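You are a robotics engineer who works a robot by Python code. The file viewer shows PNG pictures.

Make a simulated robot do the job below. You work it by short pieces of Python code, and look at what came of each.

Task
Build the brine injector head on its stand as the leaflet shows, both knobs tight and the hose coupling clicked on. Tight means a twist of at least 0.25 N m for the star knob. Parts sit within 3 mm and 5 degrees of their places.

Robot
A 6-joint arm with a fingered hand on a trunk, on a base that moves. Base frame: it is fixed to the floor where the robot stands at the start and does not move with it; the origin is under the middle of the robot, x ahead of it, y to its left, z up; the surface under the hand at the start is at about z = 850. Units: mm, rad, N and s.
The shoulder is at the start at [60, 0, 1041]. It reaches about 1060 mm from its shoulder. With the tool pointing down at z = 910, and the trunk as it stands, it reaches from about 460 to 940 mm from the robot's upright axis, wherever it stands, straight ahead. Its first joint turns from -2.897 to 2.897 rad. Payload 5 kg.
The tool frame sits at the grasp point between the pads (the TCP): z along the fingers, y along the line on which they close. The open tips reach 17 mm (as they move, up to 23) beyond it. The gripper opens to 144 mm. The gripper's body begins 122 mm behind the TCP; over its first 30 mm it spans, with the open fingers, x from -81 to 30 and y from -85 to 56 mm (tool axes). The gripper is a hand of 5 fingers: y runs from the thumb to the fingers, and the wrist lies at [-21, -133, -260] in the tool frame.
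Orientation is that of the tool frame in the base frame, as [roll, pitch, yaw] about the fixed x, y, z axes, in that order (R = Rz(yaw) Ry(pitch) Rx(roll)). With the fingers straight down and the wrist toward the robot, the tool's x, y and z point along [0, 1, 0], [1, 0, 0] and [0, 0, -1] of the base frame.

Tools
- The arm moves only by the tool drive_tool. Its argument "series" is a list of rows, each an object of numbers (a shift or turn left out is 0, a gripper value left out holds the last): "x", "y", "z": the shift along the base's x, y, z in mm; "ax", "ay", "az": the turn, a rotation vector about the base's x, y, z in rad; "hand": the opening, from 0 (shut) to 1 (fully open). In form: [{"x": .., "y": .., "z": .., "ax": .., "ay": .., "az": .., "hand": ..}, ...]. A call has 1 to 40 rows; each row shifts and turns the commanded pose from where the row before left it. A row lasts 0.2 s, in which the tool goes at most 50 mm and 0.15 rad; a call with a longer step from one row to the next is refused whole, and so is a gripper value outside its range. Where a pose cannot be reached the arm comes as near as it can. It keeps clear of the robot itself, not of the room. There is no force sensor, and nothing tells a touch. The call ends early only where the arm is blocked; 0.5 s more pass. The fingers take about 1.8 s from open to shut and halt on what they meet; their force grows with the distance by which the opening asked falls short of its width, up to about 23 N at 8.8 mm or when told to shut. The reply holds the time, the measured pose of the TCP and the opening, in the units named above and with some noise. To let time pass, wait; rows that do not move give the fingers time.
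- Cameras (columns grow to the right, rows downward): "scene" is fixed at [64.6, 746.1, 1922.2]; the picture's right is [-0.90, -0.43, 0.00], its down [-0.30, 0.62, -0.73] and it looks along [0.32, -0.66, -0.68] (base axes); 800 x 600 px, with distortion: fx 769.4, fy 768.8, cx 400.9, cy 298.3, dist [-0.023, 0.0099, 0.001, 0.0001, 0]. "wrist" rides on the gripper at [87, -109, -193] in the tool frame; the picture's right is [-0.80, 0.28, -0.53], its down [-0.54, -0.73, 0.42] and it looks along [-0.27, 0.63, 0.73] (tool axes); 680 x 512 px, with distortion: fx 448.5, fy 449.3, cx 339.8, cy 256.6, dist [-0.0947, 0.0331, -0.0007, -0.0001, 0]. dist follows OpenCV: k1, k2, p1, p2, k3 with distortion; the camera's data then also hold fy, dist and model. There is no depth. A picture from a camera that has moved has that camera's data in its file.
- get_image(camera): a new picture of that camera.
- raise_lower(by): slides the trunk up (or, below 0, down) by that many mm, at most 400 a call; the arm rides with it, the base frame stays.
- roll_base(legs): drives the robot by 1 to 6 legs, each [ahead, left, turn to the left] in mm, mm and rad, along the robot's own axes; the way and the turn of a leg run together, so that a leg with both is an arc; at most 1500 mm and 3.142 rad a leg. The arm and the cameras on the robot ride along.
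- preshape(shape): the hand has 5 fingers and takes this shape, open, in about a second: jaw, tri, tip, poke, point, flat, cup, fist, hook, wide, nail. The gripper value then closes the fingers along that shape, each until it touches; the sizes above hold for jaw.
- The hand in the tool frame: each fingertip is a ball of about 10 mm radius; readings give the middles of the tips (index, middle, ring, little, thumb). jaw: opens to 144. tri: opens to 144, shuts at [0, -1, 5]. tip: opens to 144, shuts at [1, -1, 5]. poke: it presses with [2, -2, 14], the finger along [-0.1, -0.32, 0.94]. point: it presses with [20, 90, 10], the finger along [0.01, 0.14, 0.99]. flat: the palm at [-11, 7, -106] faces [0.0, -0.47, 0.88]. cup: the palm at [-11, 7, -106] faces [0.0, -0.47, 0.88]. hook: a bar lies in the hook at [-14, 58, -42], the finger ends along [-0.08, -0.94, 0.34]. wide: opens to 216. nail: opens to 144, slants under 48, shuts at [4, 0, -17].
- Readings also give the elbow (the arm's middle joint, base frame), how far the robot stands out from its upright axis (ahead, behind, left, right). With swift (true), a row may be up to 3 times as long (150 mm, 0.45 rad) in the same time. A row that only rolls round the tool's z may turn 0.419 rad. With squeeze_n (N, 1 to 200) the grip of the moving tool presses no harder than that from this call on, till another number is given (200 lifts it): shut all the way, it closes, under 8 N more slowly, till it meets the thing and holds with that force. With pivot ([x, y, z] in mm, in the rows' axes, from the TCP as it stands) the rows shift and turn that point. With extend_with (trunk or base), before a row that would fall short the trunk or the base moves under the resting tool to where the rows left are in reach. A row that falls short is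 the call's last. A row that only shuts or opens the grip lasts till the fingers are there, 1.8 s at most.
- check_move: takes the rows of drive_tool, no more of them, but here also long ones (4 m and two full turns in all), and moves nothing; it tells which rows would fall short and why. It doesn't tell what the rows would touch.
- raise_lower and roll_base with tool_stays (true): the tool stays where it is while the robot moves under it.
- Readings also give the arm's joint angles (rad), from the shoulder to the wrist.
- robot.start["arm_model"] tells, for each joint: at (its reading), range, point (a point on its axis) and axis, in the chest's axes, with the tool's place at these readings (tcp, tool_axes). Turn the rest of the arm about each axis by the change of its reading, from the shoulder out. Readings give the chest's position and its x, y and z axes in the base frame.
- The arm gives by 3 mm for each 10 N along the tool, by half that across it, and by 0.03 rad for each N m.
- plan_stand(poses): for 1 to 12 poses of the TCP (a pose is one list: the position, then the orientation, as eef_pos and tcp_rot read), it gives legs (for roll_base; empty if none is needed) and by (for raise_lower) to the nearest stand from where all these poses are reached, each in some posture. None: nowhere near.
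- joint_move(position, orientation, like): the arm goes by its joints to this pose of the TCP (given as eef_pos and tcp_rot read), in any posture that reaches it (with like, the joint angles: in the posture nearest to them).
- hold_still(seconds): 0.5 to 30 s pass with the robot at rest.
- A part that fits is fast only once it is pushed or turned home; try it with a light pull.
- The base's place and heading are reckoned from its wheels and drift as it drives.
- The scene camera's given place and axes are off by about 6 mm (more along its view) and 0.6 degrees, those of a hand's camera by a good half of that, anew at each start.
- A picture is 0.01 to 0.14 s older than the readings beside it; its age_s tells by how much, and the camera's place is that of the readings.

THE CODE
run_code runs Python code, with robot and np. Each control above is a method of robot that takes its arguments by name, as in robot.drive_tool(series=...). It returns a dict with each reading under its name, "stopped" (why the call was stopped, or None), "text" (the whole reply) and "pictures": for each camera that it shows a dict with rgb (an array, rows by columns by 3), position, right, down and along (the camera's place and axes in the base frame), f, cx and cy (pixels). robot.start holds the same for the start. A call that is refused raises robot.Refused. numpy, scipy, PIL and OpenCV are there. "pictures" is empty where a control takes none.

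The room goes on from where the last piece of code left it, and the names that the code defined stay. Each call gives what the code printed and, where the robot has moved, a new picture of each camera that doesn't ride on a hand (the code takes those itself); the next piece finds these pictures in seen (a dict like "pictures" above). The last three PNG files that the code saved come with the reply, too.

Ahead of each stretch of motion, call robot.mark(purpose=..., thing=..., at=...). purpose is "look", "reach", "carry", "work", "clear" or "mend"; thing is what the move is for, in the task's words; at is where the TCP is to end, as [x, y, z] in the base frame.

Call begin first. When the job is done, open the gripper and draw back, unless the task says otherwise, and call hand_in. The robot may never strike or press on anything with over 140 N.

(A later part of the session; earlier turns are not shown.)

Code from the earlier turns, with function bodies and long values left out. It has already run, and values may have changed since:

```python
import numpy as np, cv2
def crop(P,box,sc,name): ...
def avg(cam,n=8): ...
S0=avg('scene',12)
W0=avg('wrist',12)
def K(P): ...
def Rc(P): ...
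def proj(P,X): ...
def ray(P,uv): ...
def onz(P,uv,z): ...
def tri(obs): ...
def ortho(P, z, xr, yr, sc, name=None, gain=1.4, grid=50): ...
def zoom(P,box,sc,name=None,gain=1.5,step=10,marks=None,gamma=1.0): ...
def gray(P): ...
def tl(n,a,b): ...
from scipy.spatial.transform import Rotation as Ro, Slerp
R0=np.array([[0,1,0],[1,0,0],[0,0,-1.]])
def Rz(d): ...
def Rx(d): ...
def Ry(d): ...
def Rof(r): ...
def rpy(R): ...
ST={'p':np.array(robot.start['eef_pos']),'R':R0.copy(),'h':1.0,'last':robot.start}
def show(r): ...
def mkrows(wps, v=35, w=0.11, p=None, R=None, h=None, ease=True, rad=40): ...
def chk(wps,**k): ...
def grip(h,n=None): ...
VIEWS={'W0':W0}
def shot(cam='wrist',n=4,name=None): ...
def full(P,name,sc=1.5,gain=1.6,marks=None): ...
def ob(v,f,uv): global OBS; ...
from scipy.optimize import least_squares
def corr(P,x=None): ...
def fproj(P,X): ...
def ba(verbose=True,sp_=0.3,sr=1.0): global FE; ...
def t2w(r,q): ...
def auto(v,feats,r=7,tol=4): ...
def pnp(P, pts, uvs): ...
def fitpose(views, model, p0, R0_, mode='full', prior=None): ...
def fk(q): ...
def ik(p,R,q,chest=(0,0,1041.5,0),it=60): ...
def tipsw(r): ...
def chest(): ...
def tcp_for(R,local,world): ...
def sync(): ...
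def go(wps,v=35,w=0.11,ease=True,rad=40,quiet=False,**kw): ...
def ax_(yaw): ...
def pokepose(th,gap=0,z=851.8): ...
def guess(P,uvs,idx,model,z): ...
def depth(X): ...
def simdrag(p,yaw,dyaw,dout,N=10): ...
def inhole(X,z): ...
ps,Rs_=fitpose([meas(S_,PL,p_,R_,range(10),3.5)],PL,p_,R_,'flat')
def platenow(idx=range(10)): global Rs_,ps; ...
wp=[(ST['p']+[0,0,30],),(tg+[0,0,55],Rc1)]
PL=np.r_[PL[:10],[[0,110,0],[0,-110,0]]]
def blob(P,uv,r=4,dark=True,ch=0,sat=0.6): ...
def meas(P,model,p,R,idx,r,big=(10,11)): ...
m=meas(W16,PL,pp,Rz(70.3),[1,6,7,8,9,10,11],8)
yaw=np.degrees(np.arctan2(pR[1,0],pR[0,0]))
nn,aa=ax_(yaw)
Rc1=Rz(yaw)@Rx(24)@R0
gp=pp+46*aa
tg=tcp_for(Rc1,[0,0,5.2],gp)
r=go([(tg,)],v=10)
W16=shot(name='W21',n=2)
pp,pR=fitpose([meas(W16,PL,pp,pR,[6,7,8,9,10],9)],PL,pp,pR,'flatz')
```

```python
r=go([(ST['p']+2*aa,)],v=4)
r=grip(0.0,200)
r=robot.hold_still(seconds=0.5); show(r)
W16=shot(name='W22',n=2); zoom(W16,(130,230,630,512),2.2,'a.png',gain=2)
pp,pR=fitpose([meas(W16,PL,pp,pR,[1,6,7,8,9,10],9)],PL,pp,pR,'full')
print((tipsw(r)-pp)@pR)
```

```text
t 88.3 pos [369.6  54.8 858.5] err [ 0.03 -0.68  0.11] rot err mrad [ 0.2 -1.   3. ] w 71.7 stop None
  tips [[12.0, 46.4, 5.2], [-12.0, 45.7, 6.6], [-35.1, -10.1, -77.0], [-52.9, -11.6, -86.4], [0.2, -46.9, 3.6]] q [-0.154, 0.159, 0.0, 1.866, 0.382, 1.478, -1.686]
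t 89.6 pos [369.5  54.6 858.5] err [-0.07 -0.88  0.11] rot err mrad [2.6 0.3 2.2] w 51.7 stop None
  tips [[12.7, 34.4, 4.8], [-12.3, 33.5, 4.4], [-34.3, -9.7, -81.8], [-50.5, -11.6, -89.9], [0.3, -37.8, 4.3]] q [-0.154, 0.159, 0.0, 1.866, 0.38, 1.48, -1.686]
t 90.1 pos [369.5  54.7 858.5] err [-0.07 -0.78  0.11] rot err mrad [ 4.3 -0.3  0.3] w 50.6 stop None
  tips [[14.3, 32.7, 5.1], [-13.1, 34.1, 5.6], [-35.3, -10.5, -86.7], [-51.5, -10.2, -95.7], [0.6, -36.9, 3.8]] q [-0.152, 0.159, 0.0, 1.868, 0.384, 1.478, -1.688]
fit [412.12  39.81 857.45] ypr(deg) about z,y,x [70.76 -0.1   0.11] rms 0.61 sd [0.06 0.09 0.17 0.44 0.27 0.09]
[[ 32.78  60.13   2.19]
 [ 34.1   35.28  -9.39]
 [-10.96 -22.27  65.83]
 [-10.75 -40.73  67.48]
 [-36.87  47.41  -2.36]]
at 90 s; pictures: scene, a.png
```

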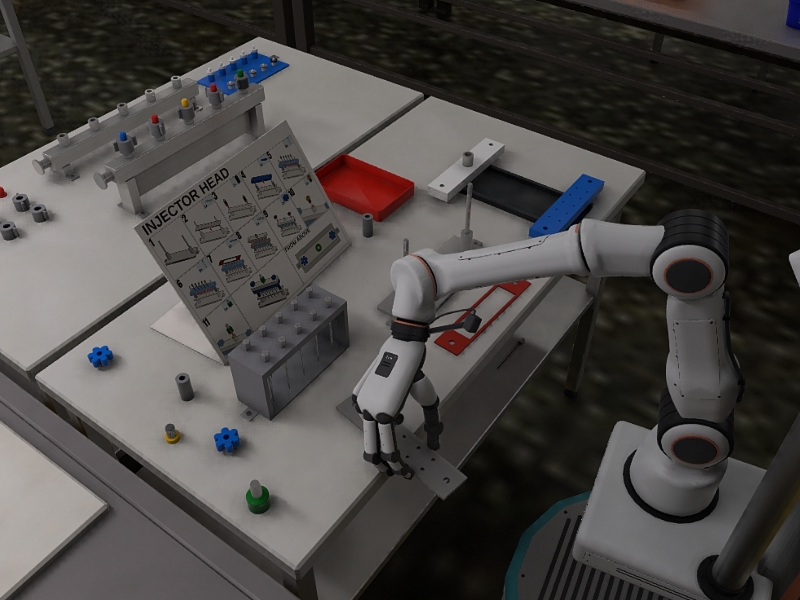

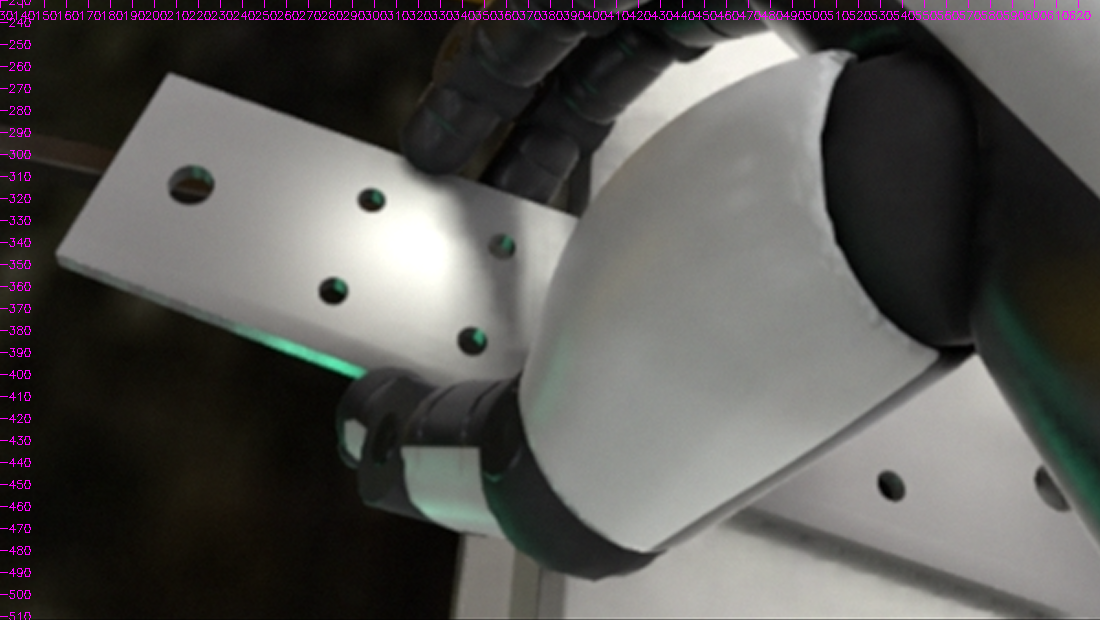

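```python
robot.mark(purpose='carry',thing='guide plate',at=[527,-322,915])
r=go([(ST['p']+[0,0,10],)],v=5)
W16=shot(name='W23',n=2); zoom(W16,(130,230,630,512),2.2,'a.png',gain=2)
pp,pR=fitpose([meas(W16,PL,pp+[0,0,9],pR,[1,6,7,8,9,10],10)],PL,pp+[0,0,9],pR,'full')
print((tipsw(r)-pp)@pR)
```

```text
t 91.2 pos [370.8  54.1 866.2] err [ 1.23 -1.38 -2.19] rot err mrad [ 4.3 -0.3  2.3] w 48.2 stop None
  tips [[12.0, 29.3, 3.8], [-13.5, 35.4, 6.3], [-35.6, -6.5, -93.5], [-52.8, -8.7, -101.2], [0.0, -34.8, 4.7]] q [-0.152, 0.15, 0.0, 1.854, 0.372, 1.497, -1.679]
fit [411.87  41.77 862.04] ypr(deg) about z,y,x [69.74  3.24  0.88] rms 5.75 sd [0.06 0.09 0.17 0.41 0.26 0.09]
[[ 26.08  55.85   6.34]
 [ 33.28  33.5   -5.59]
 [-12.6  -26.78  74.82]
 [-14.51 -45.66  75.01]
 [-37.38  44.15  -3.07]]
at 91 s; pictures: scene, a.png
```

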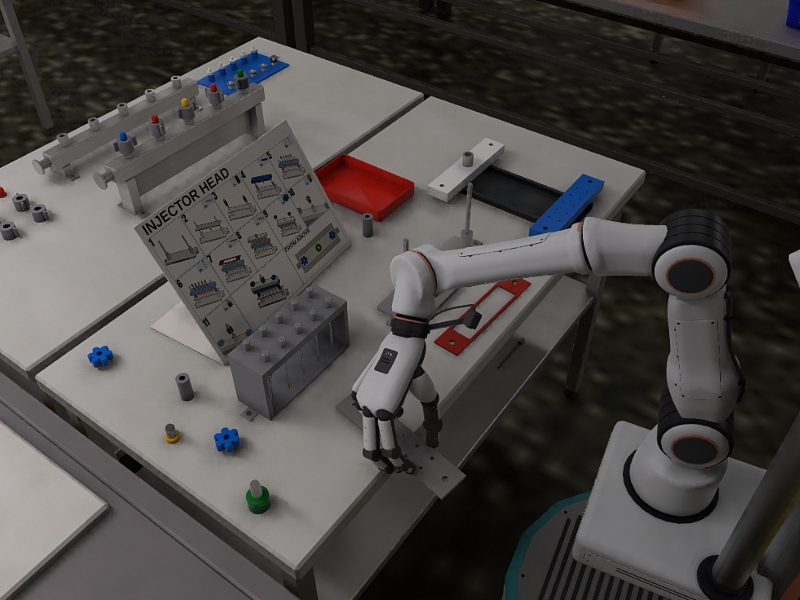

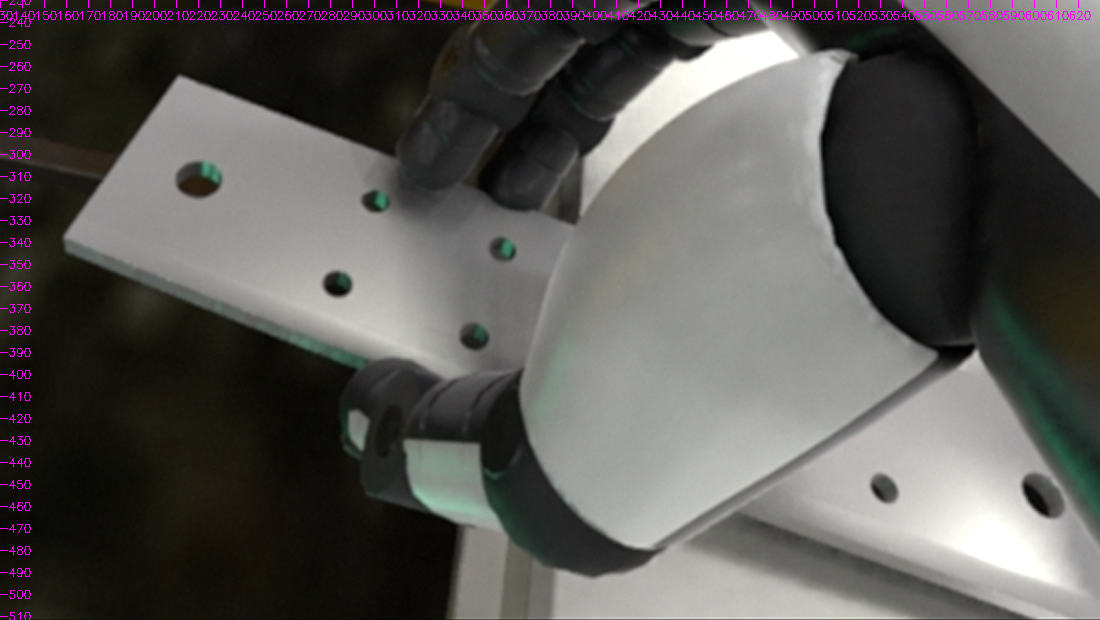

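```python
W23=shot(name='W24',n=2); Q=corr(W23)
uv={10:(220.3,311.5),8:(300.8,321.3),9:(283.5,358.8),6:(358.5,343),7:(345.3,382.8),1:(532,452),11:(603.5,455.3)}
m=(Q,list(uv),[blob(W23,uv[i],9 if i<10 else 14) for i in uv],0.2); print(np.array(m[2]))
pp,pR=fitpose([m],PL,pp,pR,'full'); print((tipsw(ST['last'])-pp)@pR)
zoom(S0,(0,340,330,600),3.5,'a.png',gain=1.8)
zoom(VIEWS['W21'],(250,0,680,260),2.8,'b.png',gain=1.8)
zoom(W0,(0,0,340,190),3.5,'c.png',gain=1.8)
```

```text
[[220.18 311.57]
 [303.   320.43]
 [283.27 358.94]
 [358.32 343.32]
 [345.65 383.17]
 [531.64 451.96]
 [607.88 452.21]]
fit [411.64  41.94 862.68] ypr(deg) about z,y,x [69.7   2.36 -0.13] rms 4.57 sd [0.05 0.08 0.15 0.39 0.19 0.06]
[[ 26.1   55.48   6.27]
 [ 33.12  33.34  -6.15]
 [-11.5  -28.38  73.87]
 [-13.4  -47.26  73.75]
 [-37.5   43.89  -2.37]]
at 91 s; pictures: a.png, b.png, c.png
```

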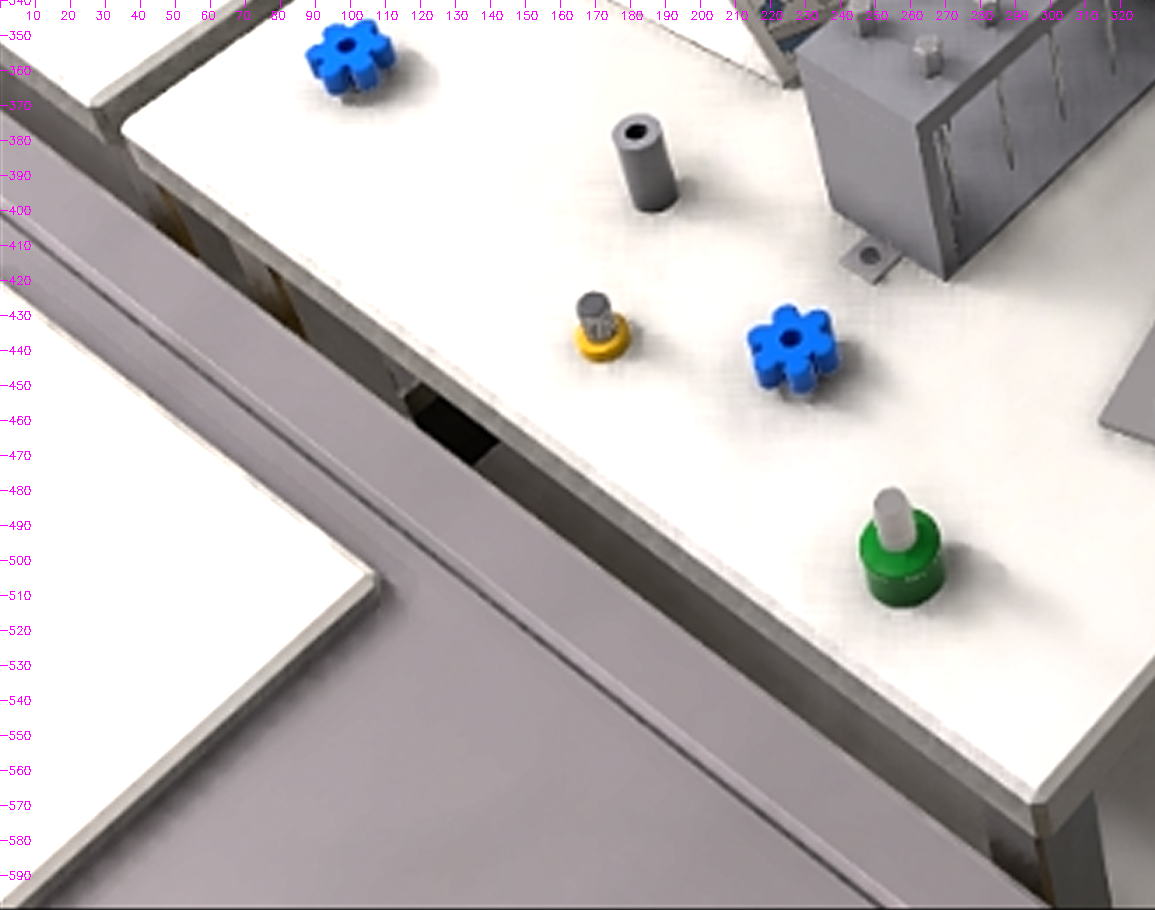

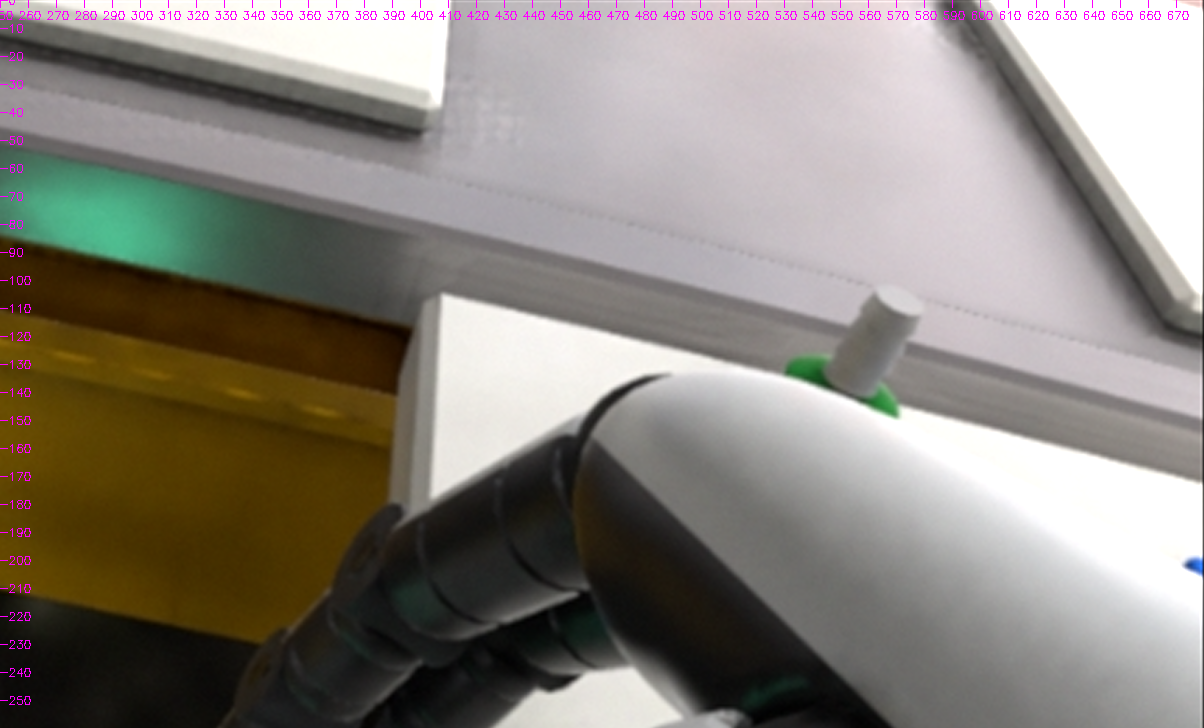

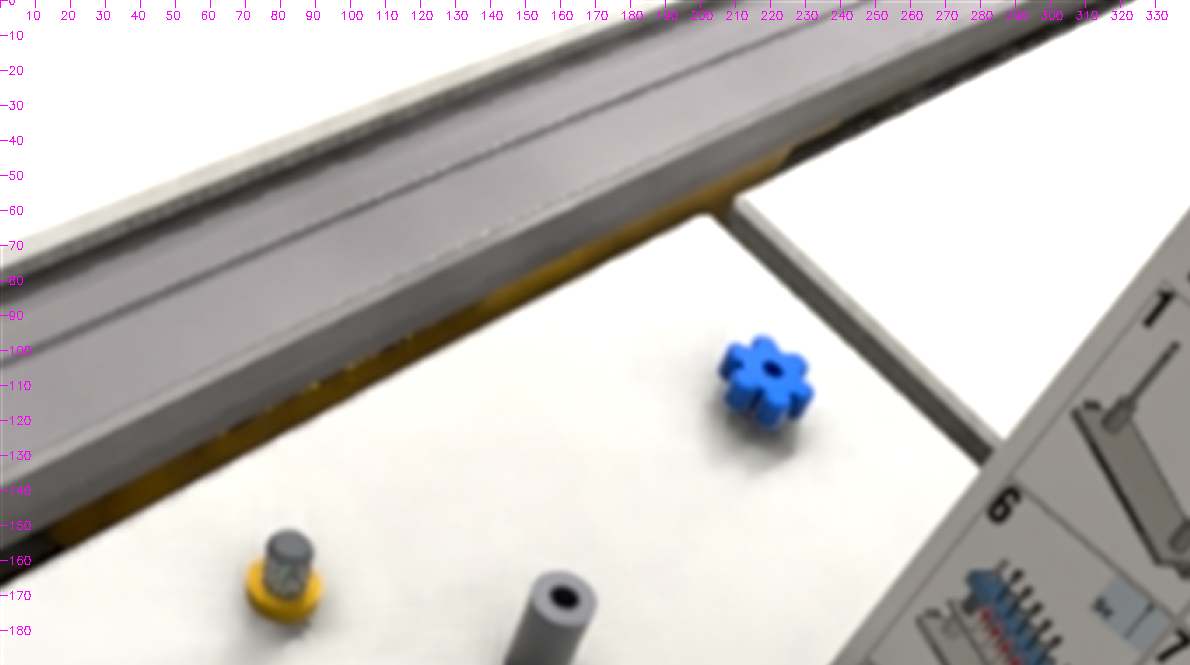

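```python
from scipy.ndimage import map_coordinates
def rimfit(P,p,R,c,rad,Q=None,sign=1,win=2.5,nA=36,ret=False):
    # centre of a hole's rim: strongest bright-outside edge near the predicted circle
    Q=corr(P) if Q is None else Q; g=P['fl'][...,0].astype(float)
    A=np.linspace(0,2*np.pi,nA,endpoint=False); C=p+R@c
    ring=fproj(Q,C+rad*(np.c_[np.cos(A),np.sin(A),0*A]@R.T)); c0=fproj(Q,C)[0]; off=np.zeros(2)
    t_=np.roll(ring,-1,0)-np.roll(ring,1,0); N=np.c_[t_[:,1],-t_[:,0]]; N/=np.linalg.norm(N,axis=1)[:,None]; N*=np.sign(((ring-c0)*N).sum(1))[:,None]
    for w_ in (win,1.8,1.5):
        ts=np.linspace(-w_-1,w_+1,int(8*(w_+1))+1); pts=ring[:,None]+off+ts[None,:,None]*N[:,None]
        v=map_coordinates(g,[pts[...,1],pts[...,0]],order=3,mode='nearest'); d=sign*np.gradient(v,axis=1); d[:,:4]=0; d[:,-4:]=0
        k=d.argmax(1); st=d.max(1); e=[]
        for i in range(nA):
            lo,hi=max(k[i]-4,0),k[i]+5; ww=np.clip(d[i,lo:hi]-0.5*st[i],0,None); e.append((ww*ts[lo:hi]).sum()/max(ww.sum(),1e-9))
        e=np.array(e); wt=np.clip(st/max(np.median(st),1e-6),0,1)
        s=least_squares(lambda x:wt*(N@x[:2]+x[2]-e),np.zeros(3),loss='cauchy',f_scale=0.3); off=off+s.x[:2]
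    return (c0+off,s.x[2],np.median(np.abs(s.fun))) if ret else c0+off
def measrim(P,model,rads,p,R,idx,win=3.5,sg=0.2):
    return (corr(P),list(idx),[rimfit(P,p,R,model[i],rads[i],win=win) for i in idx],sg)
PLr=[3.0]*10+[5.65]*2
for k in range(2):
    m=measrim(W23,PL,PLr,pp,pR,[1,6,7,8,9,10,11]); pp,pR=fitpose([m],PL,pp,pR,'full')
print(np.array(m[2])); print((tipsw(ST['last'])-pp)@pR)
W22=VIEWS['W22']; p_,R_=np.array([412.1,39.8,857.45]),Rz(70.76)
fitpose([measrim(W22,PL,PLr,p_,R_,[1,6,7,8,9,10])],PL,p_,R_,'full')
def plane(P,a,b):
    d=ray(P,[a,b]); n_=np.cross(d[0],d[1]); return n_/np.linalg.norm(n_),P['position']
pl=[plane(corr(S0),(0,372),(300,600)),plane(corr(W0),(0,140),(290,3)),plane(corr(VIEWS['W21']),(250,52),(680,152))]
for x in (450,600):
    A=np.array([n_[1:] for n_,c in pl]); b=np.array([n_@c-n_[0]*x for n_,c in pl]); s=np.linalg.lstsq(A,b,rcond=None); print(x,s[0],A@s[0]-b)
print('table left edge',onz(corr(S0),[(295.5,565),(35,377)],850))
S_=shot('scene',4); zoom(S_,(320,380,480,510),6,'a.png',gain=1.8)
```

```text
fit [411.4   41.66 862.17] ypr(deg) about z,y,x [69.85  6.35  0.86] rms 0.34 sd [0.05 0.08 0.16 0.35 0.18 0.06]
fit [411.39  41.65 862.18] ypr(deg) about z,y,x [69.86  6.37  0.86] rms 0.31 sd [0.05 0.08 0.16 0.35 0.18 0.06]
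[[531.8  451.84]
 [358.24 343.22]
 [345.22 382.69]
 [300.69 321.37]
 [283.32 358.85]
 [220.22 311.32]
 [604.02 454.96]]
[[ 26.06  55.41   7.69]
 [ 33.86  33.05  -3.84]
 [-16.42 -27.22  73.9 ]
 [-18.36 -46.09  73.97]
 [-36.82  43.79  -5.18]]
fit [412.06  39.89 857.53] ypr(deg) about z,y,x [70.67  0.35 -0.05] rms 0.2 sd [0.06 0.09 0.17 0.44 0.27 0.09]
450 [340.86 849.63] [-1.05 -2.    1.5 ]
600 [313.69 850.72] [-1.63 -3.1   2.33]
table left edge [[ 450.54  304.67  850.  ]
 [1075.6   198.27  850.  ]]
at 91 s; pictures: a.png
```

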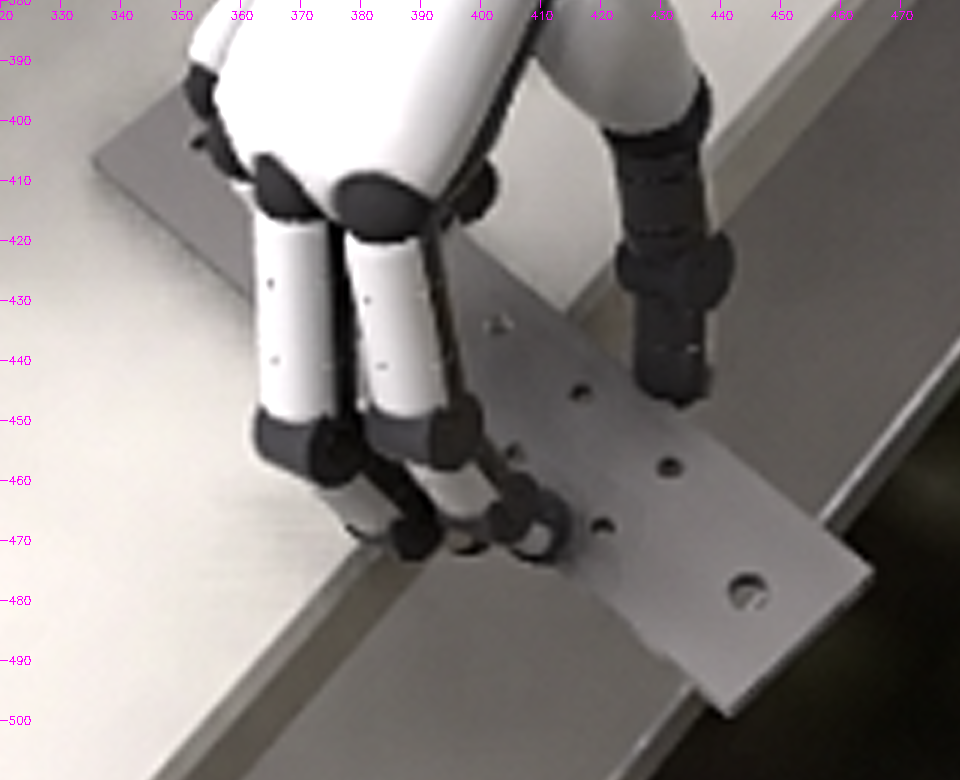

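```python
robot.mark(purpose='mend',thing='guide plate',at=[327,70,855])
yaw=69.9; nn,aa=ax_(yaw)
def rot_about(p,R,c,axis,deg):
    Q=Ro.from_rotvec(np.array(axis)*np.radians(deg)).as_matrix(); return c+Q@(p-c),Q@R
p1,R1=rot_about(ST['p'],ST['R'],pp+45*aa-[0,0,3],aa,-5.5)
r=go([(p1+[0,0,-7],R1)],v=4,w=0.04)
r=grip(0.52)
W24=shot(name='W24',n=2); p_,R_=pp-[0,0,4.7],Rz(yaw)
for k in range(2): p_,R_=fitpose([measrim(W24,PL,PLr,p_,R_,[6,7,8,9,10],win=6)],PL,p_,R_,'flatz')
pp,pR=p_,R_; print(depth(pp),(tipsw(r)-pp)@pR)
zoom(W24,(130,230,630,512),2,'a.png',gain=2)
zoom(VIEWS['W9'],(0,0,290,110),4,'b.png',gain=1.8)
zoom(S0,(235,470,285,525),12,'c.png',gain=1.8,step=5)
```

```text
t 92.3 pos [371.2  55.1 861.5] err [1.93 0.44 0.28] rot err mrad [2.9 1.3 1.6] w 48.5 stop None
  tips [[12.0, 29.3, 3.8], [-13.4, 34.8, 6.2], [-35.6, -6.5, -93.5], [-52.8, -8.7, -101.2], [1.5, -34.4, 4.0]] q [-0.115, 0.143, 0.0, 1.913, 0.473, 1.485, -1.798]
t 93.8 pos [371.4  55.1 861.5] err [2.13 0.44 0.28] rot err mrad [-3.2  3.2  1.4] w 74.6 stop None
  tips [[11.9, 46.7, 4.7], [-11.2, 46.8, 5.1], [-34.6, -10.1, -79.6], [-52.2, -10.3, -89.3], [-0.4, -48.5, 4.6]] q [-0.117, 0.143, 0.0, 1.909, 0.468, 1.484, -1.792]
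fit [412.45  39.75 856.82] ypr(deg) about z,y,x [69.57  0.    0.  ] rms 0.3 sd [0.08 0.24 0.34 0.1 ]
fit [412.45  39.75 856.83] ypr(deg) about z,y,x [69.56  0.    0.  ] rms 0.3 sd [0.08 0.24 0.34 0.1 ]
13.996865476144267 [[ 46.28  57.4    9.52]
 [ 47.63  36.49  -0.21]
 [-14.29 -20.47  62.08]
 [-14.3  -40.5   63.74]
 [-47.86  44.52  -4.12]]
at 94 s; pictures: scene, a.png, b.png, c.png
```

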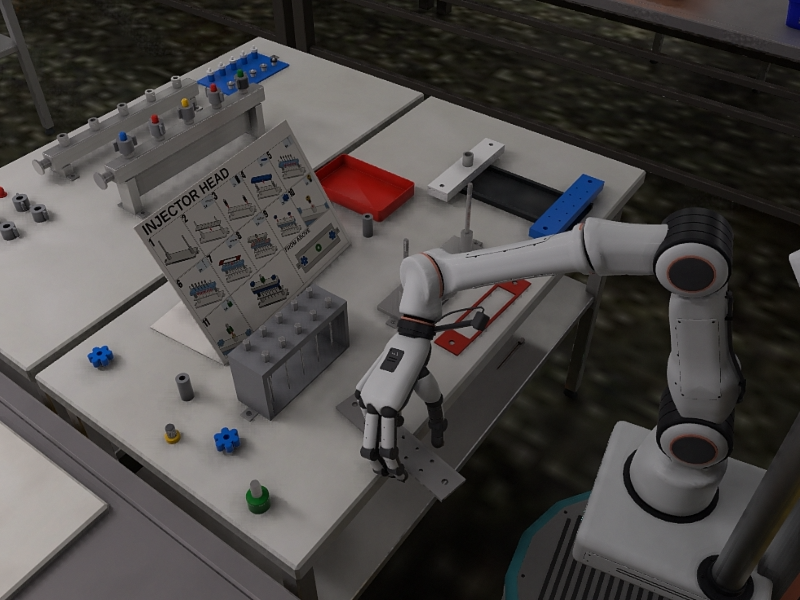

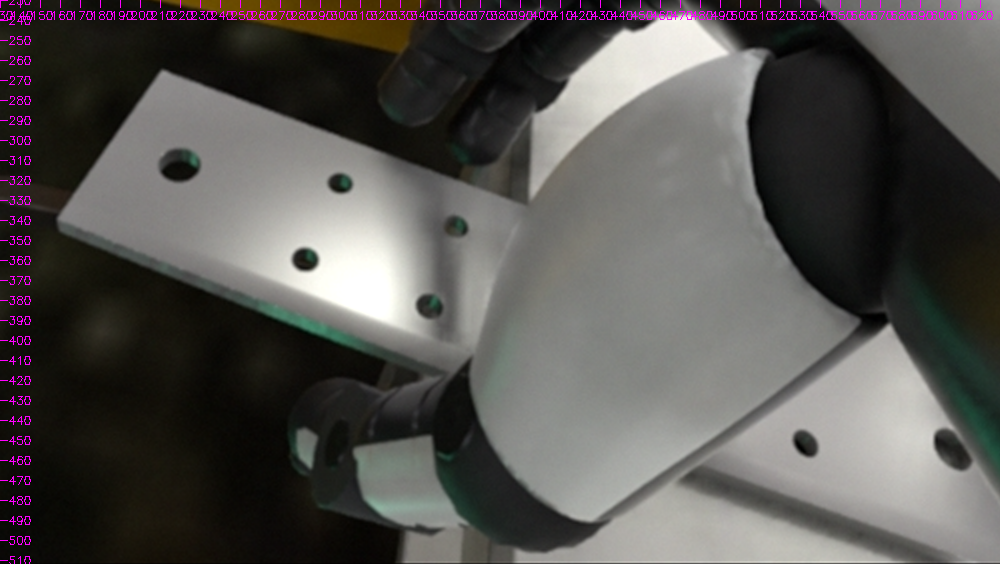

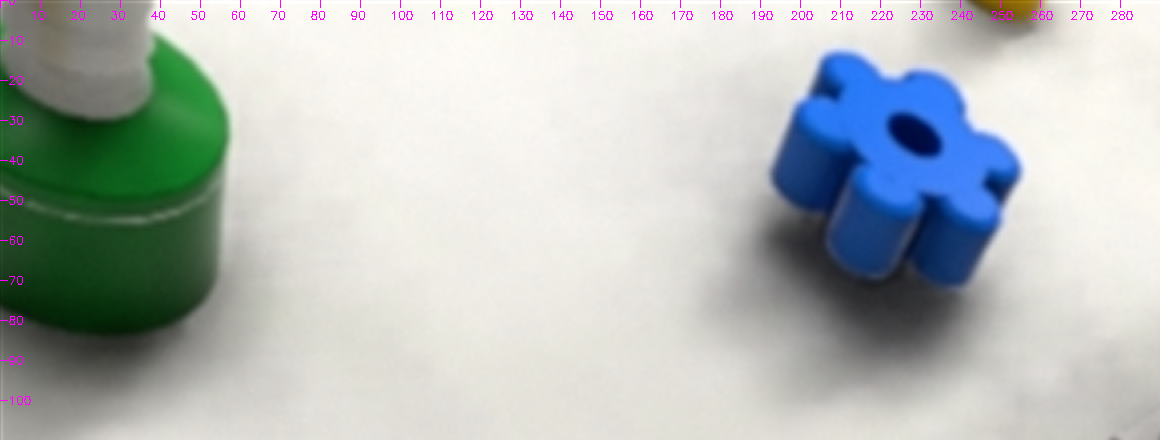

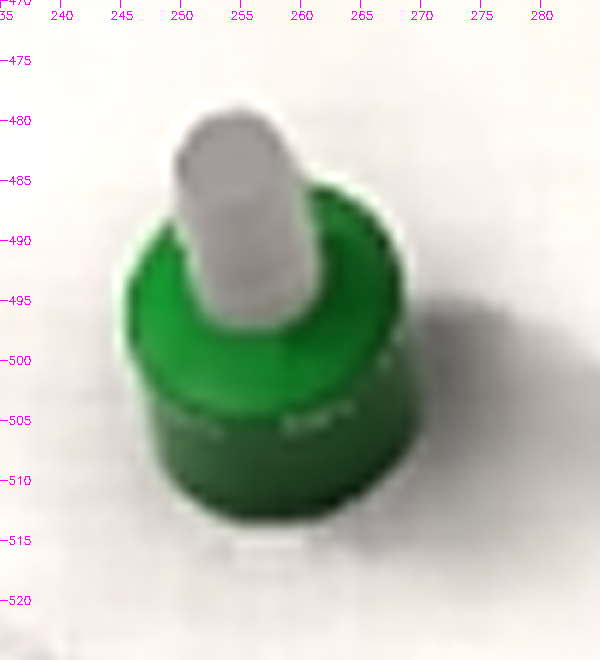

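```python
Bt,e=tri([(corr(S0),(254.4,483.2)),(corr(VIEWS['W21']),(570,107.7))]); print(Bt,e,onz(corr(S0),(258.8,503.5),850),[onz(corr(S0),(254.4,483.2),z) for z in (900,903)])
yaw=69.56; nn,aa=ax_(yaw)
Rc2=Rz(yaw)@Ry(-0.7)@R0
gp=pp+58*aa; gp[2]=pp[2]-7.5; tg=tcp_for(Rc2,[0,0,4.9],gp); print(tg)
chk([(tg,Rc2)],v=8,w=0.1)
r=go([(tg,Rc2)],v=8,w=0.1)
def platefit(idx,p_,R_,mode='full',win=5,name=None,n=2,it=2):
    P=shot(name=name,n=n)
    import io,contextlib
    for k in range(it-1):
        with contextlib.redirect_stdout(io.StringIO()): p_,R_=fitpose([measrim(P,PL,PLr,p_,R_,idx,win=win)],PL,p_,R_,mode)
    p_,R_=fitpose([measrim(P,PL,PLr,p_,R_,idx,win=3)],PL,p_,R_,mode)
    print('tips in plate frame',((tipsw(ST['last'])-p_)@R_)[[0,1,4]].round(1).tolist())
    return P,p_,R_
P,pp,pR=platefit([6,7,8,9,10],pp,pR,'flatz'); full(P,'a.png',1.2)
```

```text
[555.34 242.05 909.56] [np.float64(0.7625262490357424), np.float64(0.7625262490359362)] [[557.59 240.57 850.  ]] [array([[560.74, 236.87, 900.  ]]), array([[559.3 , 238.36, 903.  ]])]
[358.08  59.95 854.23]
6 every row is in reach
fingertips at the last pose, as now bent (base frame): [[365.0, 108.0, 850.0], [387.0, 100.0, 850.0], [388.0, 37.0, 934.0], [404.0, 30.0, 943.0], [342.0, 14.0, 850.0]]
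t 95.4 pos [359.4  60.5 855. ] err [1.32 0.55 0.77] rot err mrad [-0.5  3.4  0.2] w 74.7 stop None
  tips [[11.9, 46.7, 4.7], [-11.2, 46.8, 5.1], [-34.3, -9.7, -79.2], [-51.1, -11.5, -88.3], [-0.4, -48.5, 4.6]] q [-0.297, -0.14, 0.0, 2.129, 0.44, 0.99, -1.573]
fit [411.16  41.93 855.84] ypr(deg) about z,y,x [69.63  0.    0.  ] rms 0.25 sd [0.18 0.15 0.3  0.1 ]
tips in plate frame [[46.1, 66.9, -5.0], [46.2, 43.8, -5.5], [-49.1, 54.7, -6.0]]
at 95 s; pictures: scene, a.png
```

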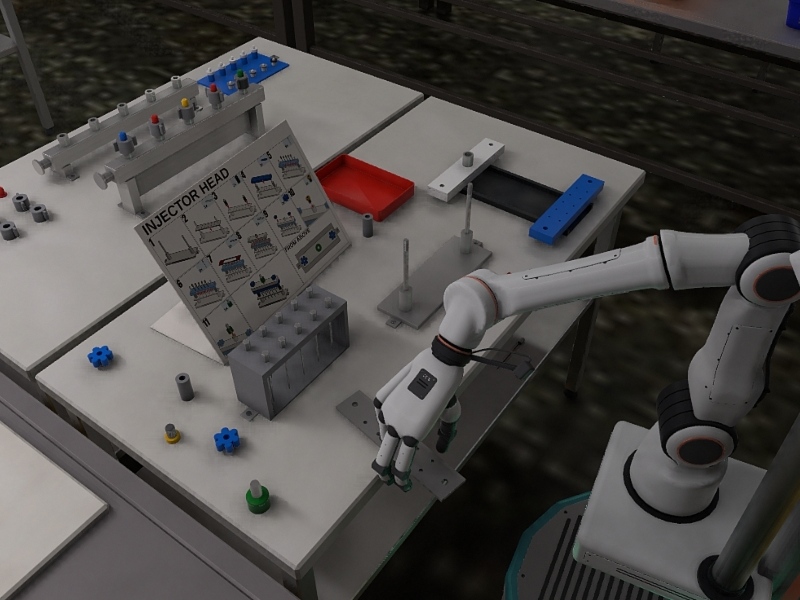

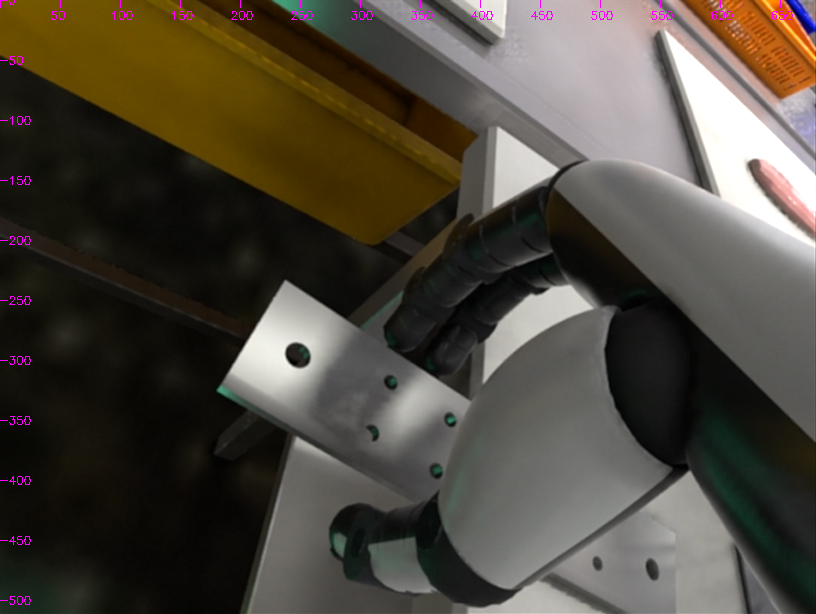

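```python
r=go([(ST['p']+1.3*nn+[0,0,-2],)],v=4)
r=grip(0.0,18)
r=robot.hold_still(seconds=0.5); show(r)
P,pp,pR=platefit([1,6,7,8,9,10,11],pp,pR,'full')
robot.mark(purpose='carry',thing='guide plate',at=[550,200,895])
F0=pp+pR@np.array([0,-130,-6.]); yaw=np.degrees(np.arctan2(pR[1,0],pR[0,0])); print(F0,yaw)
Rb=Rz(yaw); relp=Rb.T@(ST['p']-F0); relR=Rb.T@ST['R']
def held(F,yaw,inc):
    R=Rz(yaw)@Rx(inc); return (F+R@relp,R@relR)
r=go([held(F0,yaw,6.5)],v=6,w=0.05)
R_=Rz(yaw)@Rx(6); P,pp,pR=platefit([1,6,7,8,9,10,11],F0+R_@[0,130,6],R_,'full',win=7); zoom(P,(130,200,630,512),2,'a.png',gain=2)
```

```text
t 96.0 pos [360.4  61.8 850.8] err [ 1.86  0.63 -1.43] rot err mrad [-0.1  4.3  0.2] w 74.7 stop None
  tips [[11.9, 46.7, 4.7], [-11.2, 46.8, 5.1], [-34.3, -9.7, -79.2], [-51.1, -11.5, -88.3], [-0.4, -48.5, 4.6]] q [-0.298, -0.136, 0.0, 2.131, 0.445, 0.986, -1.576]
t 98.0 pos [360.5  61.  850. ] err [ 1.96 -0.17 -2.23] rot err mrad [-1.1  4.7 -1.8] w 42.0 stop None
  tips [[11.9, 30.9, 4.2], [-12.4, 23.7, 3.2], [-34.7, -9.3, -87.6], [-50.6, -8.7, -95.5], [0.1, -26.7, 3.8]] q [-0.298, -0.134, 0.0, 2.133, 0.445, 0.983, -1.573]
t 98.5 pos [360.2  61.1 850.2] err [ 1.66 -0.07 -2.03] rot err mrad [ 0.4 -0.1 -5.8] w 35.5 stop None
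  tips [[13.4, 27.1, 4.1], [-12.4, 19.9, 3.4], [-36.5, -7.8, -91.6], [-51.6, -7.6, -100.1], [-0.1, -28.7, 3.6]] q [-0.3, -0.141, 0.0, 2.14, 0.449, 0.972, -1.571]
fit [414.45  43.11 852.97] ypr(deg) about z,y,x [69.33 -2.15 -0.82] rms 5.83 sd [0.19 0.1  0.26 0.34 0.17 0.07]
tips in plate frame [[24.6, 70.6, -6.4], [17.4, 44.8, -5.9], [-31.2, 57.1, -4.7]]
[536.2   -2.65 848.83] 69.33181937385467
t 99.9 pos [362.6  58.7 872.2] err [ 2.57 -1.91 -1.37] rot err mrad [-3.8 -4.4  1.4] w 20.1 stop None
  tips [[12.6, 19.3, 5.0], [-12.5, 9.0, 2.5], [-34.8, -6.2, -93.2], [-52.4, -6.6, -100.3], [-2.0, -20.3, 3.4]] q [-0.253, -0.087, 0.0, 2.04, 0.407, 1.15, -1.583]
fit [412.07  39.25 872.18] ypr(deg) about z,y,x [69.7   1.    8.88] rms 7.15 sd [0.16 0.1  0.27 0.29 0.15 0.08]
tips in plate frame [[20.5, 64.9, -13.2], [10.2, 39.9, -9.8], [-19.1, 50.3, -12.0]]
at 100 s; pictures: scene, a.png
```

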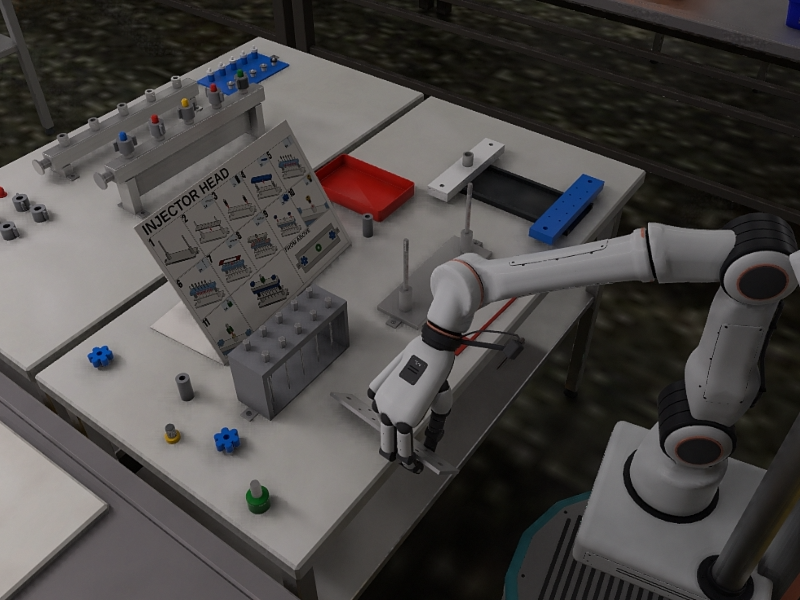

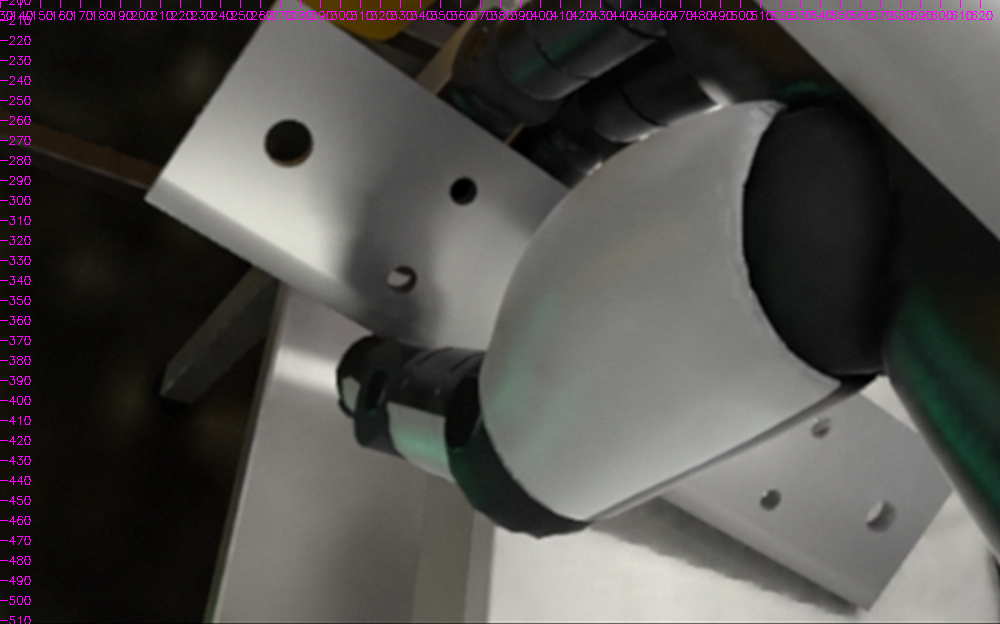

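```python
P=shot(name='W25',n=2); Q=corr(P)
full(P,'a.png',1.3)
uv={10:(274,271.5),8:(361.5,295),9:(330.5,339),0:(540.5,413.5),1:(515,449),11:(570,457.5)}
p_,R_=fitpose([(Q,list(uv),[uv[i] for i in uv],0.5)],PL,pp+[0,0,10],Rz(70)@Rx(8)@Ry(-35),'full')
pp,pR=fitpose([measrim(P,PL,PLr,p_,R_,list(uv),win=4)],PL,p_,R_,'full')
def corners(p,R): return np.array([p+R@[sx*28,sy*130,-6] for sy in(-1,1) for sx in(-1,1)])
print(corners(pp,pR)); print(((tipsw(ST['last'])-pp)@pR).round(1)); print(Ro.from_matrix(pR).as_euler('ZXY',degrees=True))
S_=shot('scene',4); zoom(S_,(320,370,480,500),6,'b.png',gain=1.8)
```

```text
fit [419.71  45.74 889.11] ypr(deg) about z,y,x [ 64.12 -42.14   9.53] rms 0.46 sd [0.52 0.38 0.79 0.92 0.43 0.23]
fit [420.29  45.71 888.36] ypr(deg) about z,y,x [ 64.31 -41.15   8.81] rms 1.32 sd [0.21 0.15 0.32 0.38 0.17 0.1 ]
[[533.46 -13.26 850.48]
 [551.74  24.74 887.33]
 [290.57  74.52 880.46]
 [308.85 112.52 917.31]]
[[ -9.3  68.8 -28.7]
 [-15.5  43.8 -19.8]
 [ 35.5  22.4  62.8]
 [ 39.8   4.8  68.6]
 [-38.2  54.6  -1.5]]
[ 70.13   6.62 -41.49]
at 100 s; pictures: a.png, b.png
```

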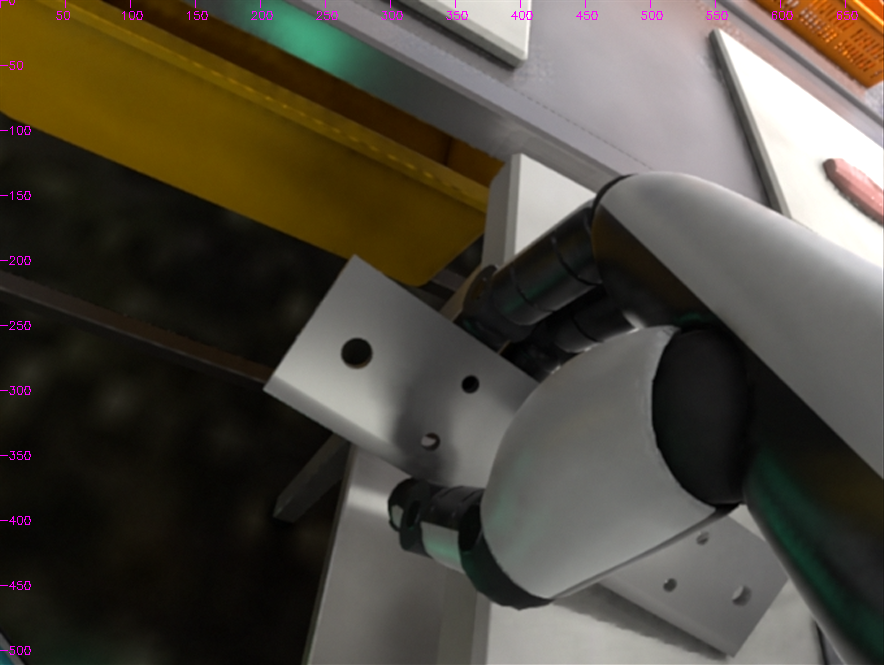

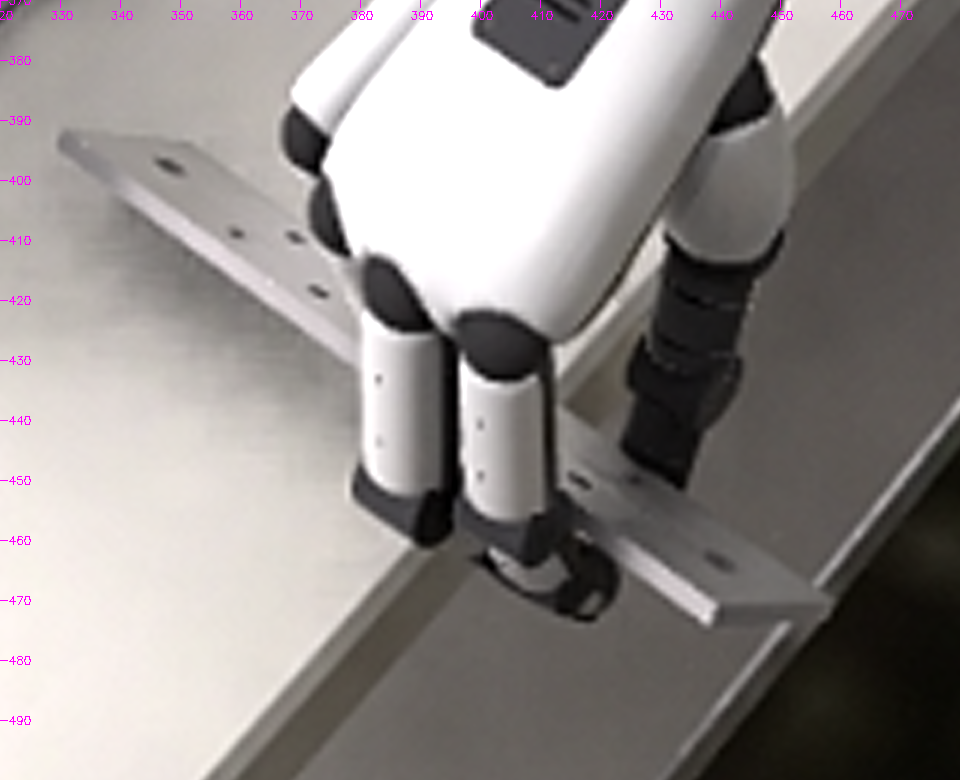

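```python
robot.mark(purpose='mend',thing='guide plate',at=[359,61,852])
r=go([held(F0,yaw,0.0)],v=5,w=0.05)
P=shot(name='W26',n=1); full(P,'a.png',1.0)
r=robot.drive_tool(series=[dict(hand=float(h),z=0.01) for h in np.linspace(0.16,0.52,12)]); ST['h']=0.52; show(r)
P=shot(name='W26',n=2); full(P,'b.png',1.2)
S_=platenow(range(0,4))
```

```text
t 101.6 pos [360.8  60.4 851.4] err [ 2.26 -0.77 -0.83] rot err mrad [-5.  -8.8 -7.9] w 19.4 stop None
  tips [[12.1, 18.3, 5.1], [-12.5, 9.0, 2.5], [-34.8, -6.2, -93.2], [-52.4, -6.6, -100.3], [-2.0, -20.3, 3.4]] q [-0.304, -0.145, 0.0, 2.142, 0.443, 0.962, -1.56]
t 105.1 pos [360.8  60.3 852.2] err [ 2.26 -0.87 -0.03] rot err mrad [ 0.1  2.1 -3.8] w 73.9 stop None
  tips [[13.1, 47.1, 4.9], [-12.9, 47.2, 5.2], [-35.7, -9.4, -78.7], [-51.4, -12.2, -87.7], [-0.8, -49.2, 3.8]] q [-0.298, -0.14, 0.0, 2.135, 0.449, 0.977, -1.573]
plate [414.3   51.44 856.2 ] yaw 53.8 depth 13.7 err 0.83 finger [15.03 72.76 -8.33]
at 105 s; pictures: scene, a.png, b.png
```

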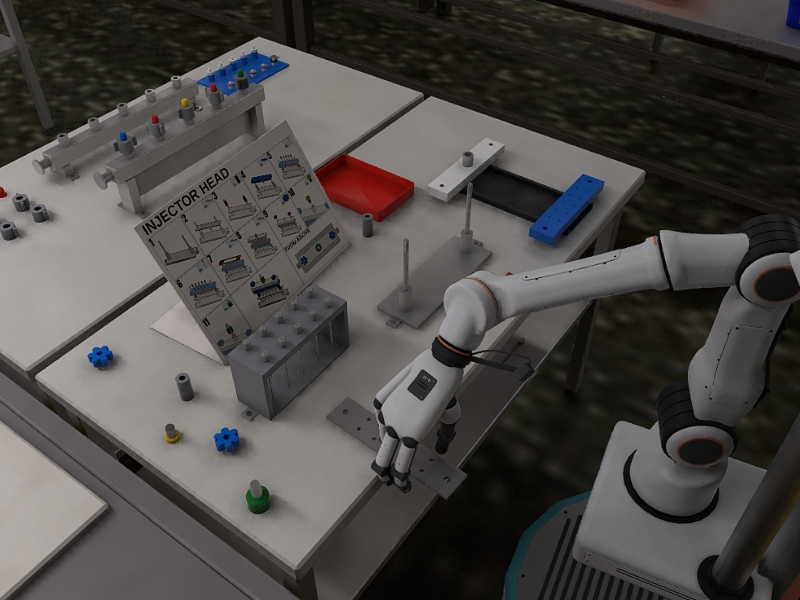

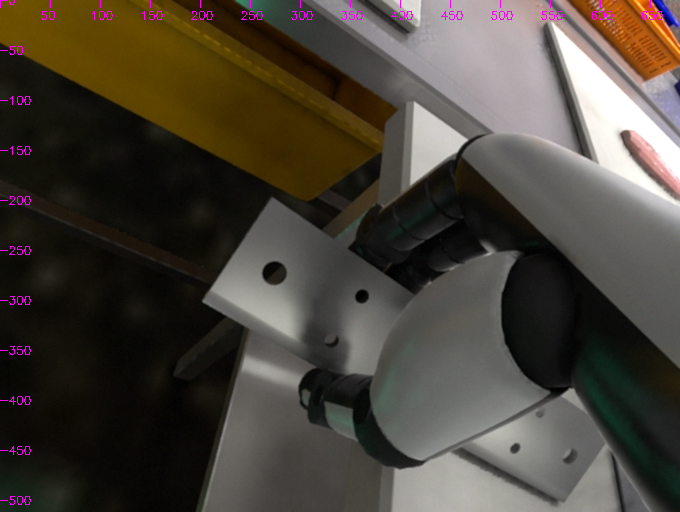

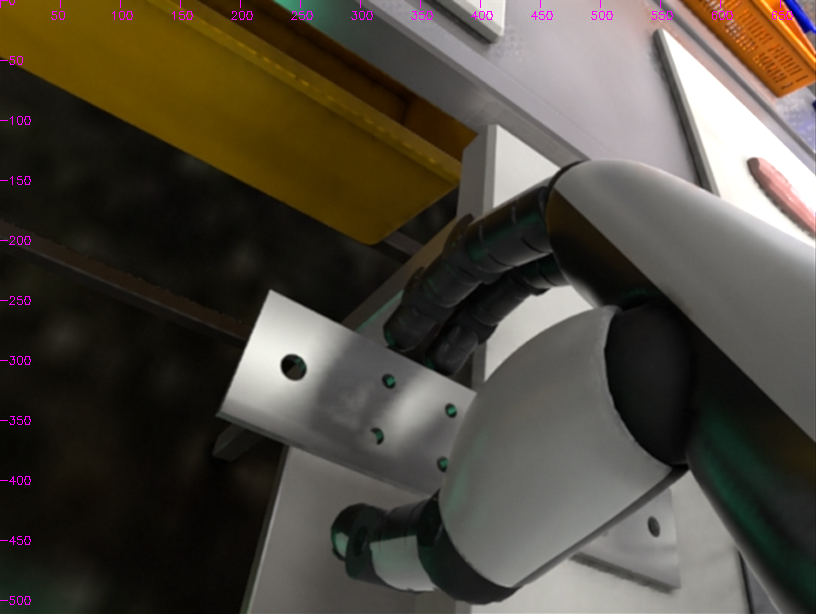

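```python
P=VIEWS['W26']
uv={10:(243.5,306),8:(324.5,318),9:(313.5,364),6:(376,342),11:(545.5,438.5)}
p_,R_=fitpose([(corr(P),list(uv),[uv[i] for i in uv],0.5)],PL,np.array([415,45,856.]),Rz(77),'flatz')
P,pp,pR=platefit([6,8,9,10,11],p_,R_,'flatz'); print(depth(pp))
yaw=np.degrees(np.arctan2(pR[1,0],pR[0,0])); nn,aa=ax_(yaw)
Rc2=Rz(yaw)@Ry(-0.7)@R0
gp=pp+60*aa; gp[2]=pp[2]-4.3; tg=tcp_for(Rc2,[0,0,4.9],gp)-(np.array(ST['last']['eef_pos'])-ST['p'])*0.7; print(tg)
r=go([(tg,Rc2)],v=6,w=0.06)
P,pp,pR=platefit([6,8,9,10,11],pp,pR,'flatz'); zoom(P,(130,200,630,512),2,'a.png',gain=2)
```

```text
fit [413.98  50.03 857.79] ypr(deg) about z,y,x [77.24  0.    0.  ] rms 0.63 sd [0.31 0.21 0.48 0.11]
fit [414.55  50.62 856.54] ypr(deg) about z,y,x [77.03  0.    0.  ] rms 0.45 sd [0.12 0.08 0.19 0.04]
tips in plate frame [[45.9, 61.2, -8.7], [42.5, 35.4, -9.0], [-51.4, 60.3, -8.7]]
14.115105470690333
[354.48  64.64 857.16]
t 106.5 pos [357.8  65.  858.6] err [3.32 0.36 1.44] rot err mrad [ 3.1 -1.7 -3.3] w 73.9 stop None
  tips [[12.0, 46.0, 4.7], [-12.9, 47.2, 5.2], [-35.7, -9.4, -78.7], [-51.4, -12.2, -87.7], [0.3, -48.4, 3.7]] q [-0.291, -0.106, 0.0, 2.091, 0.431, 1.087, -1.724]
fit [414.77  48.6  856.64] ypr(deg) about z,y,x [77.02  0.    0.  ] rms 0.55 sd [0.12 0.09 0.19 0.04]
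tips in plate frame [[49.3, 71.1, -2.0], [50.4, 46.1, -2.5], [-45.1, 59.6, -2.5]]
at 106 s; pictures: scene, a.png
```

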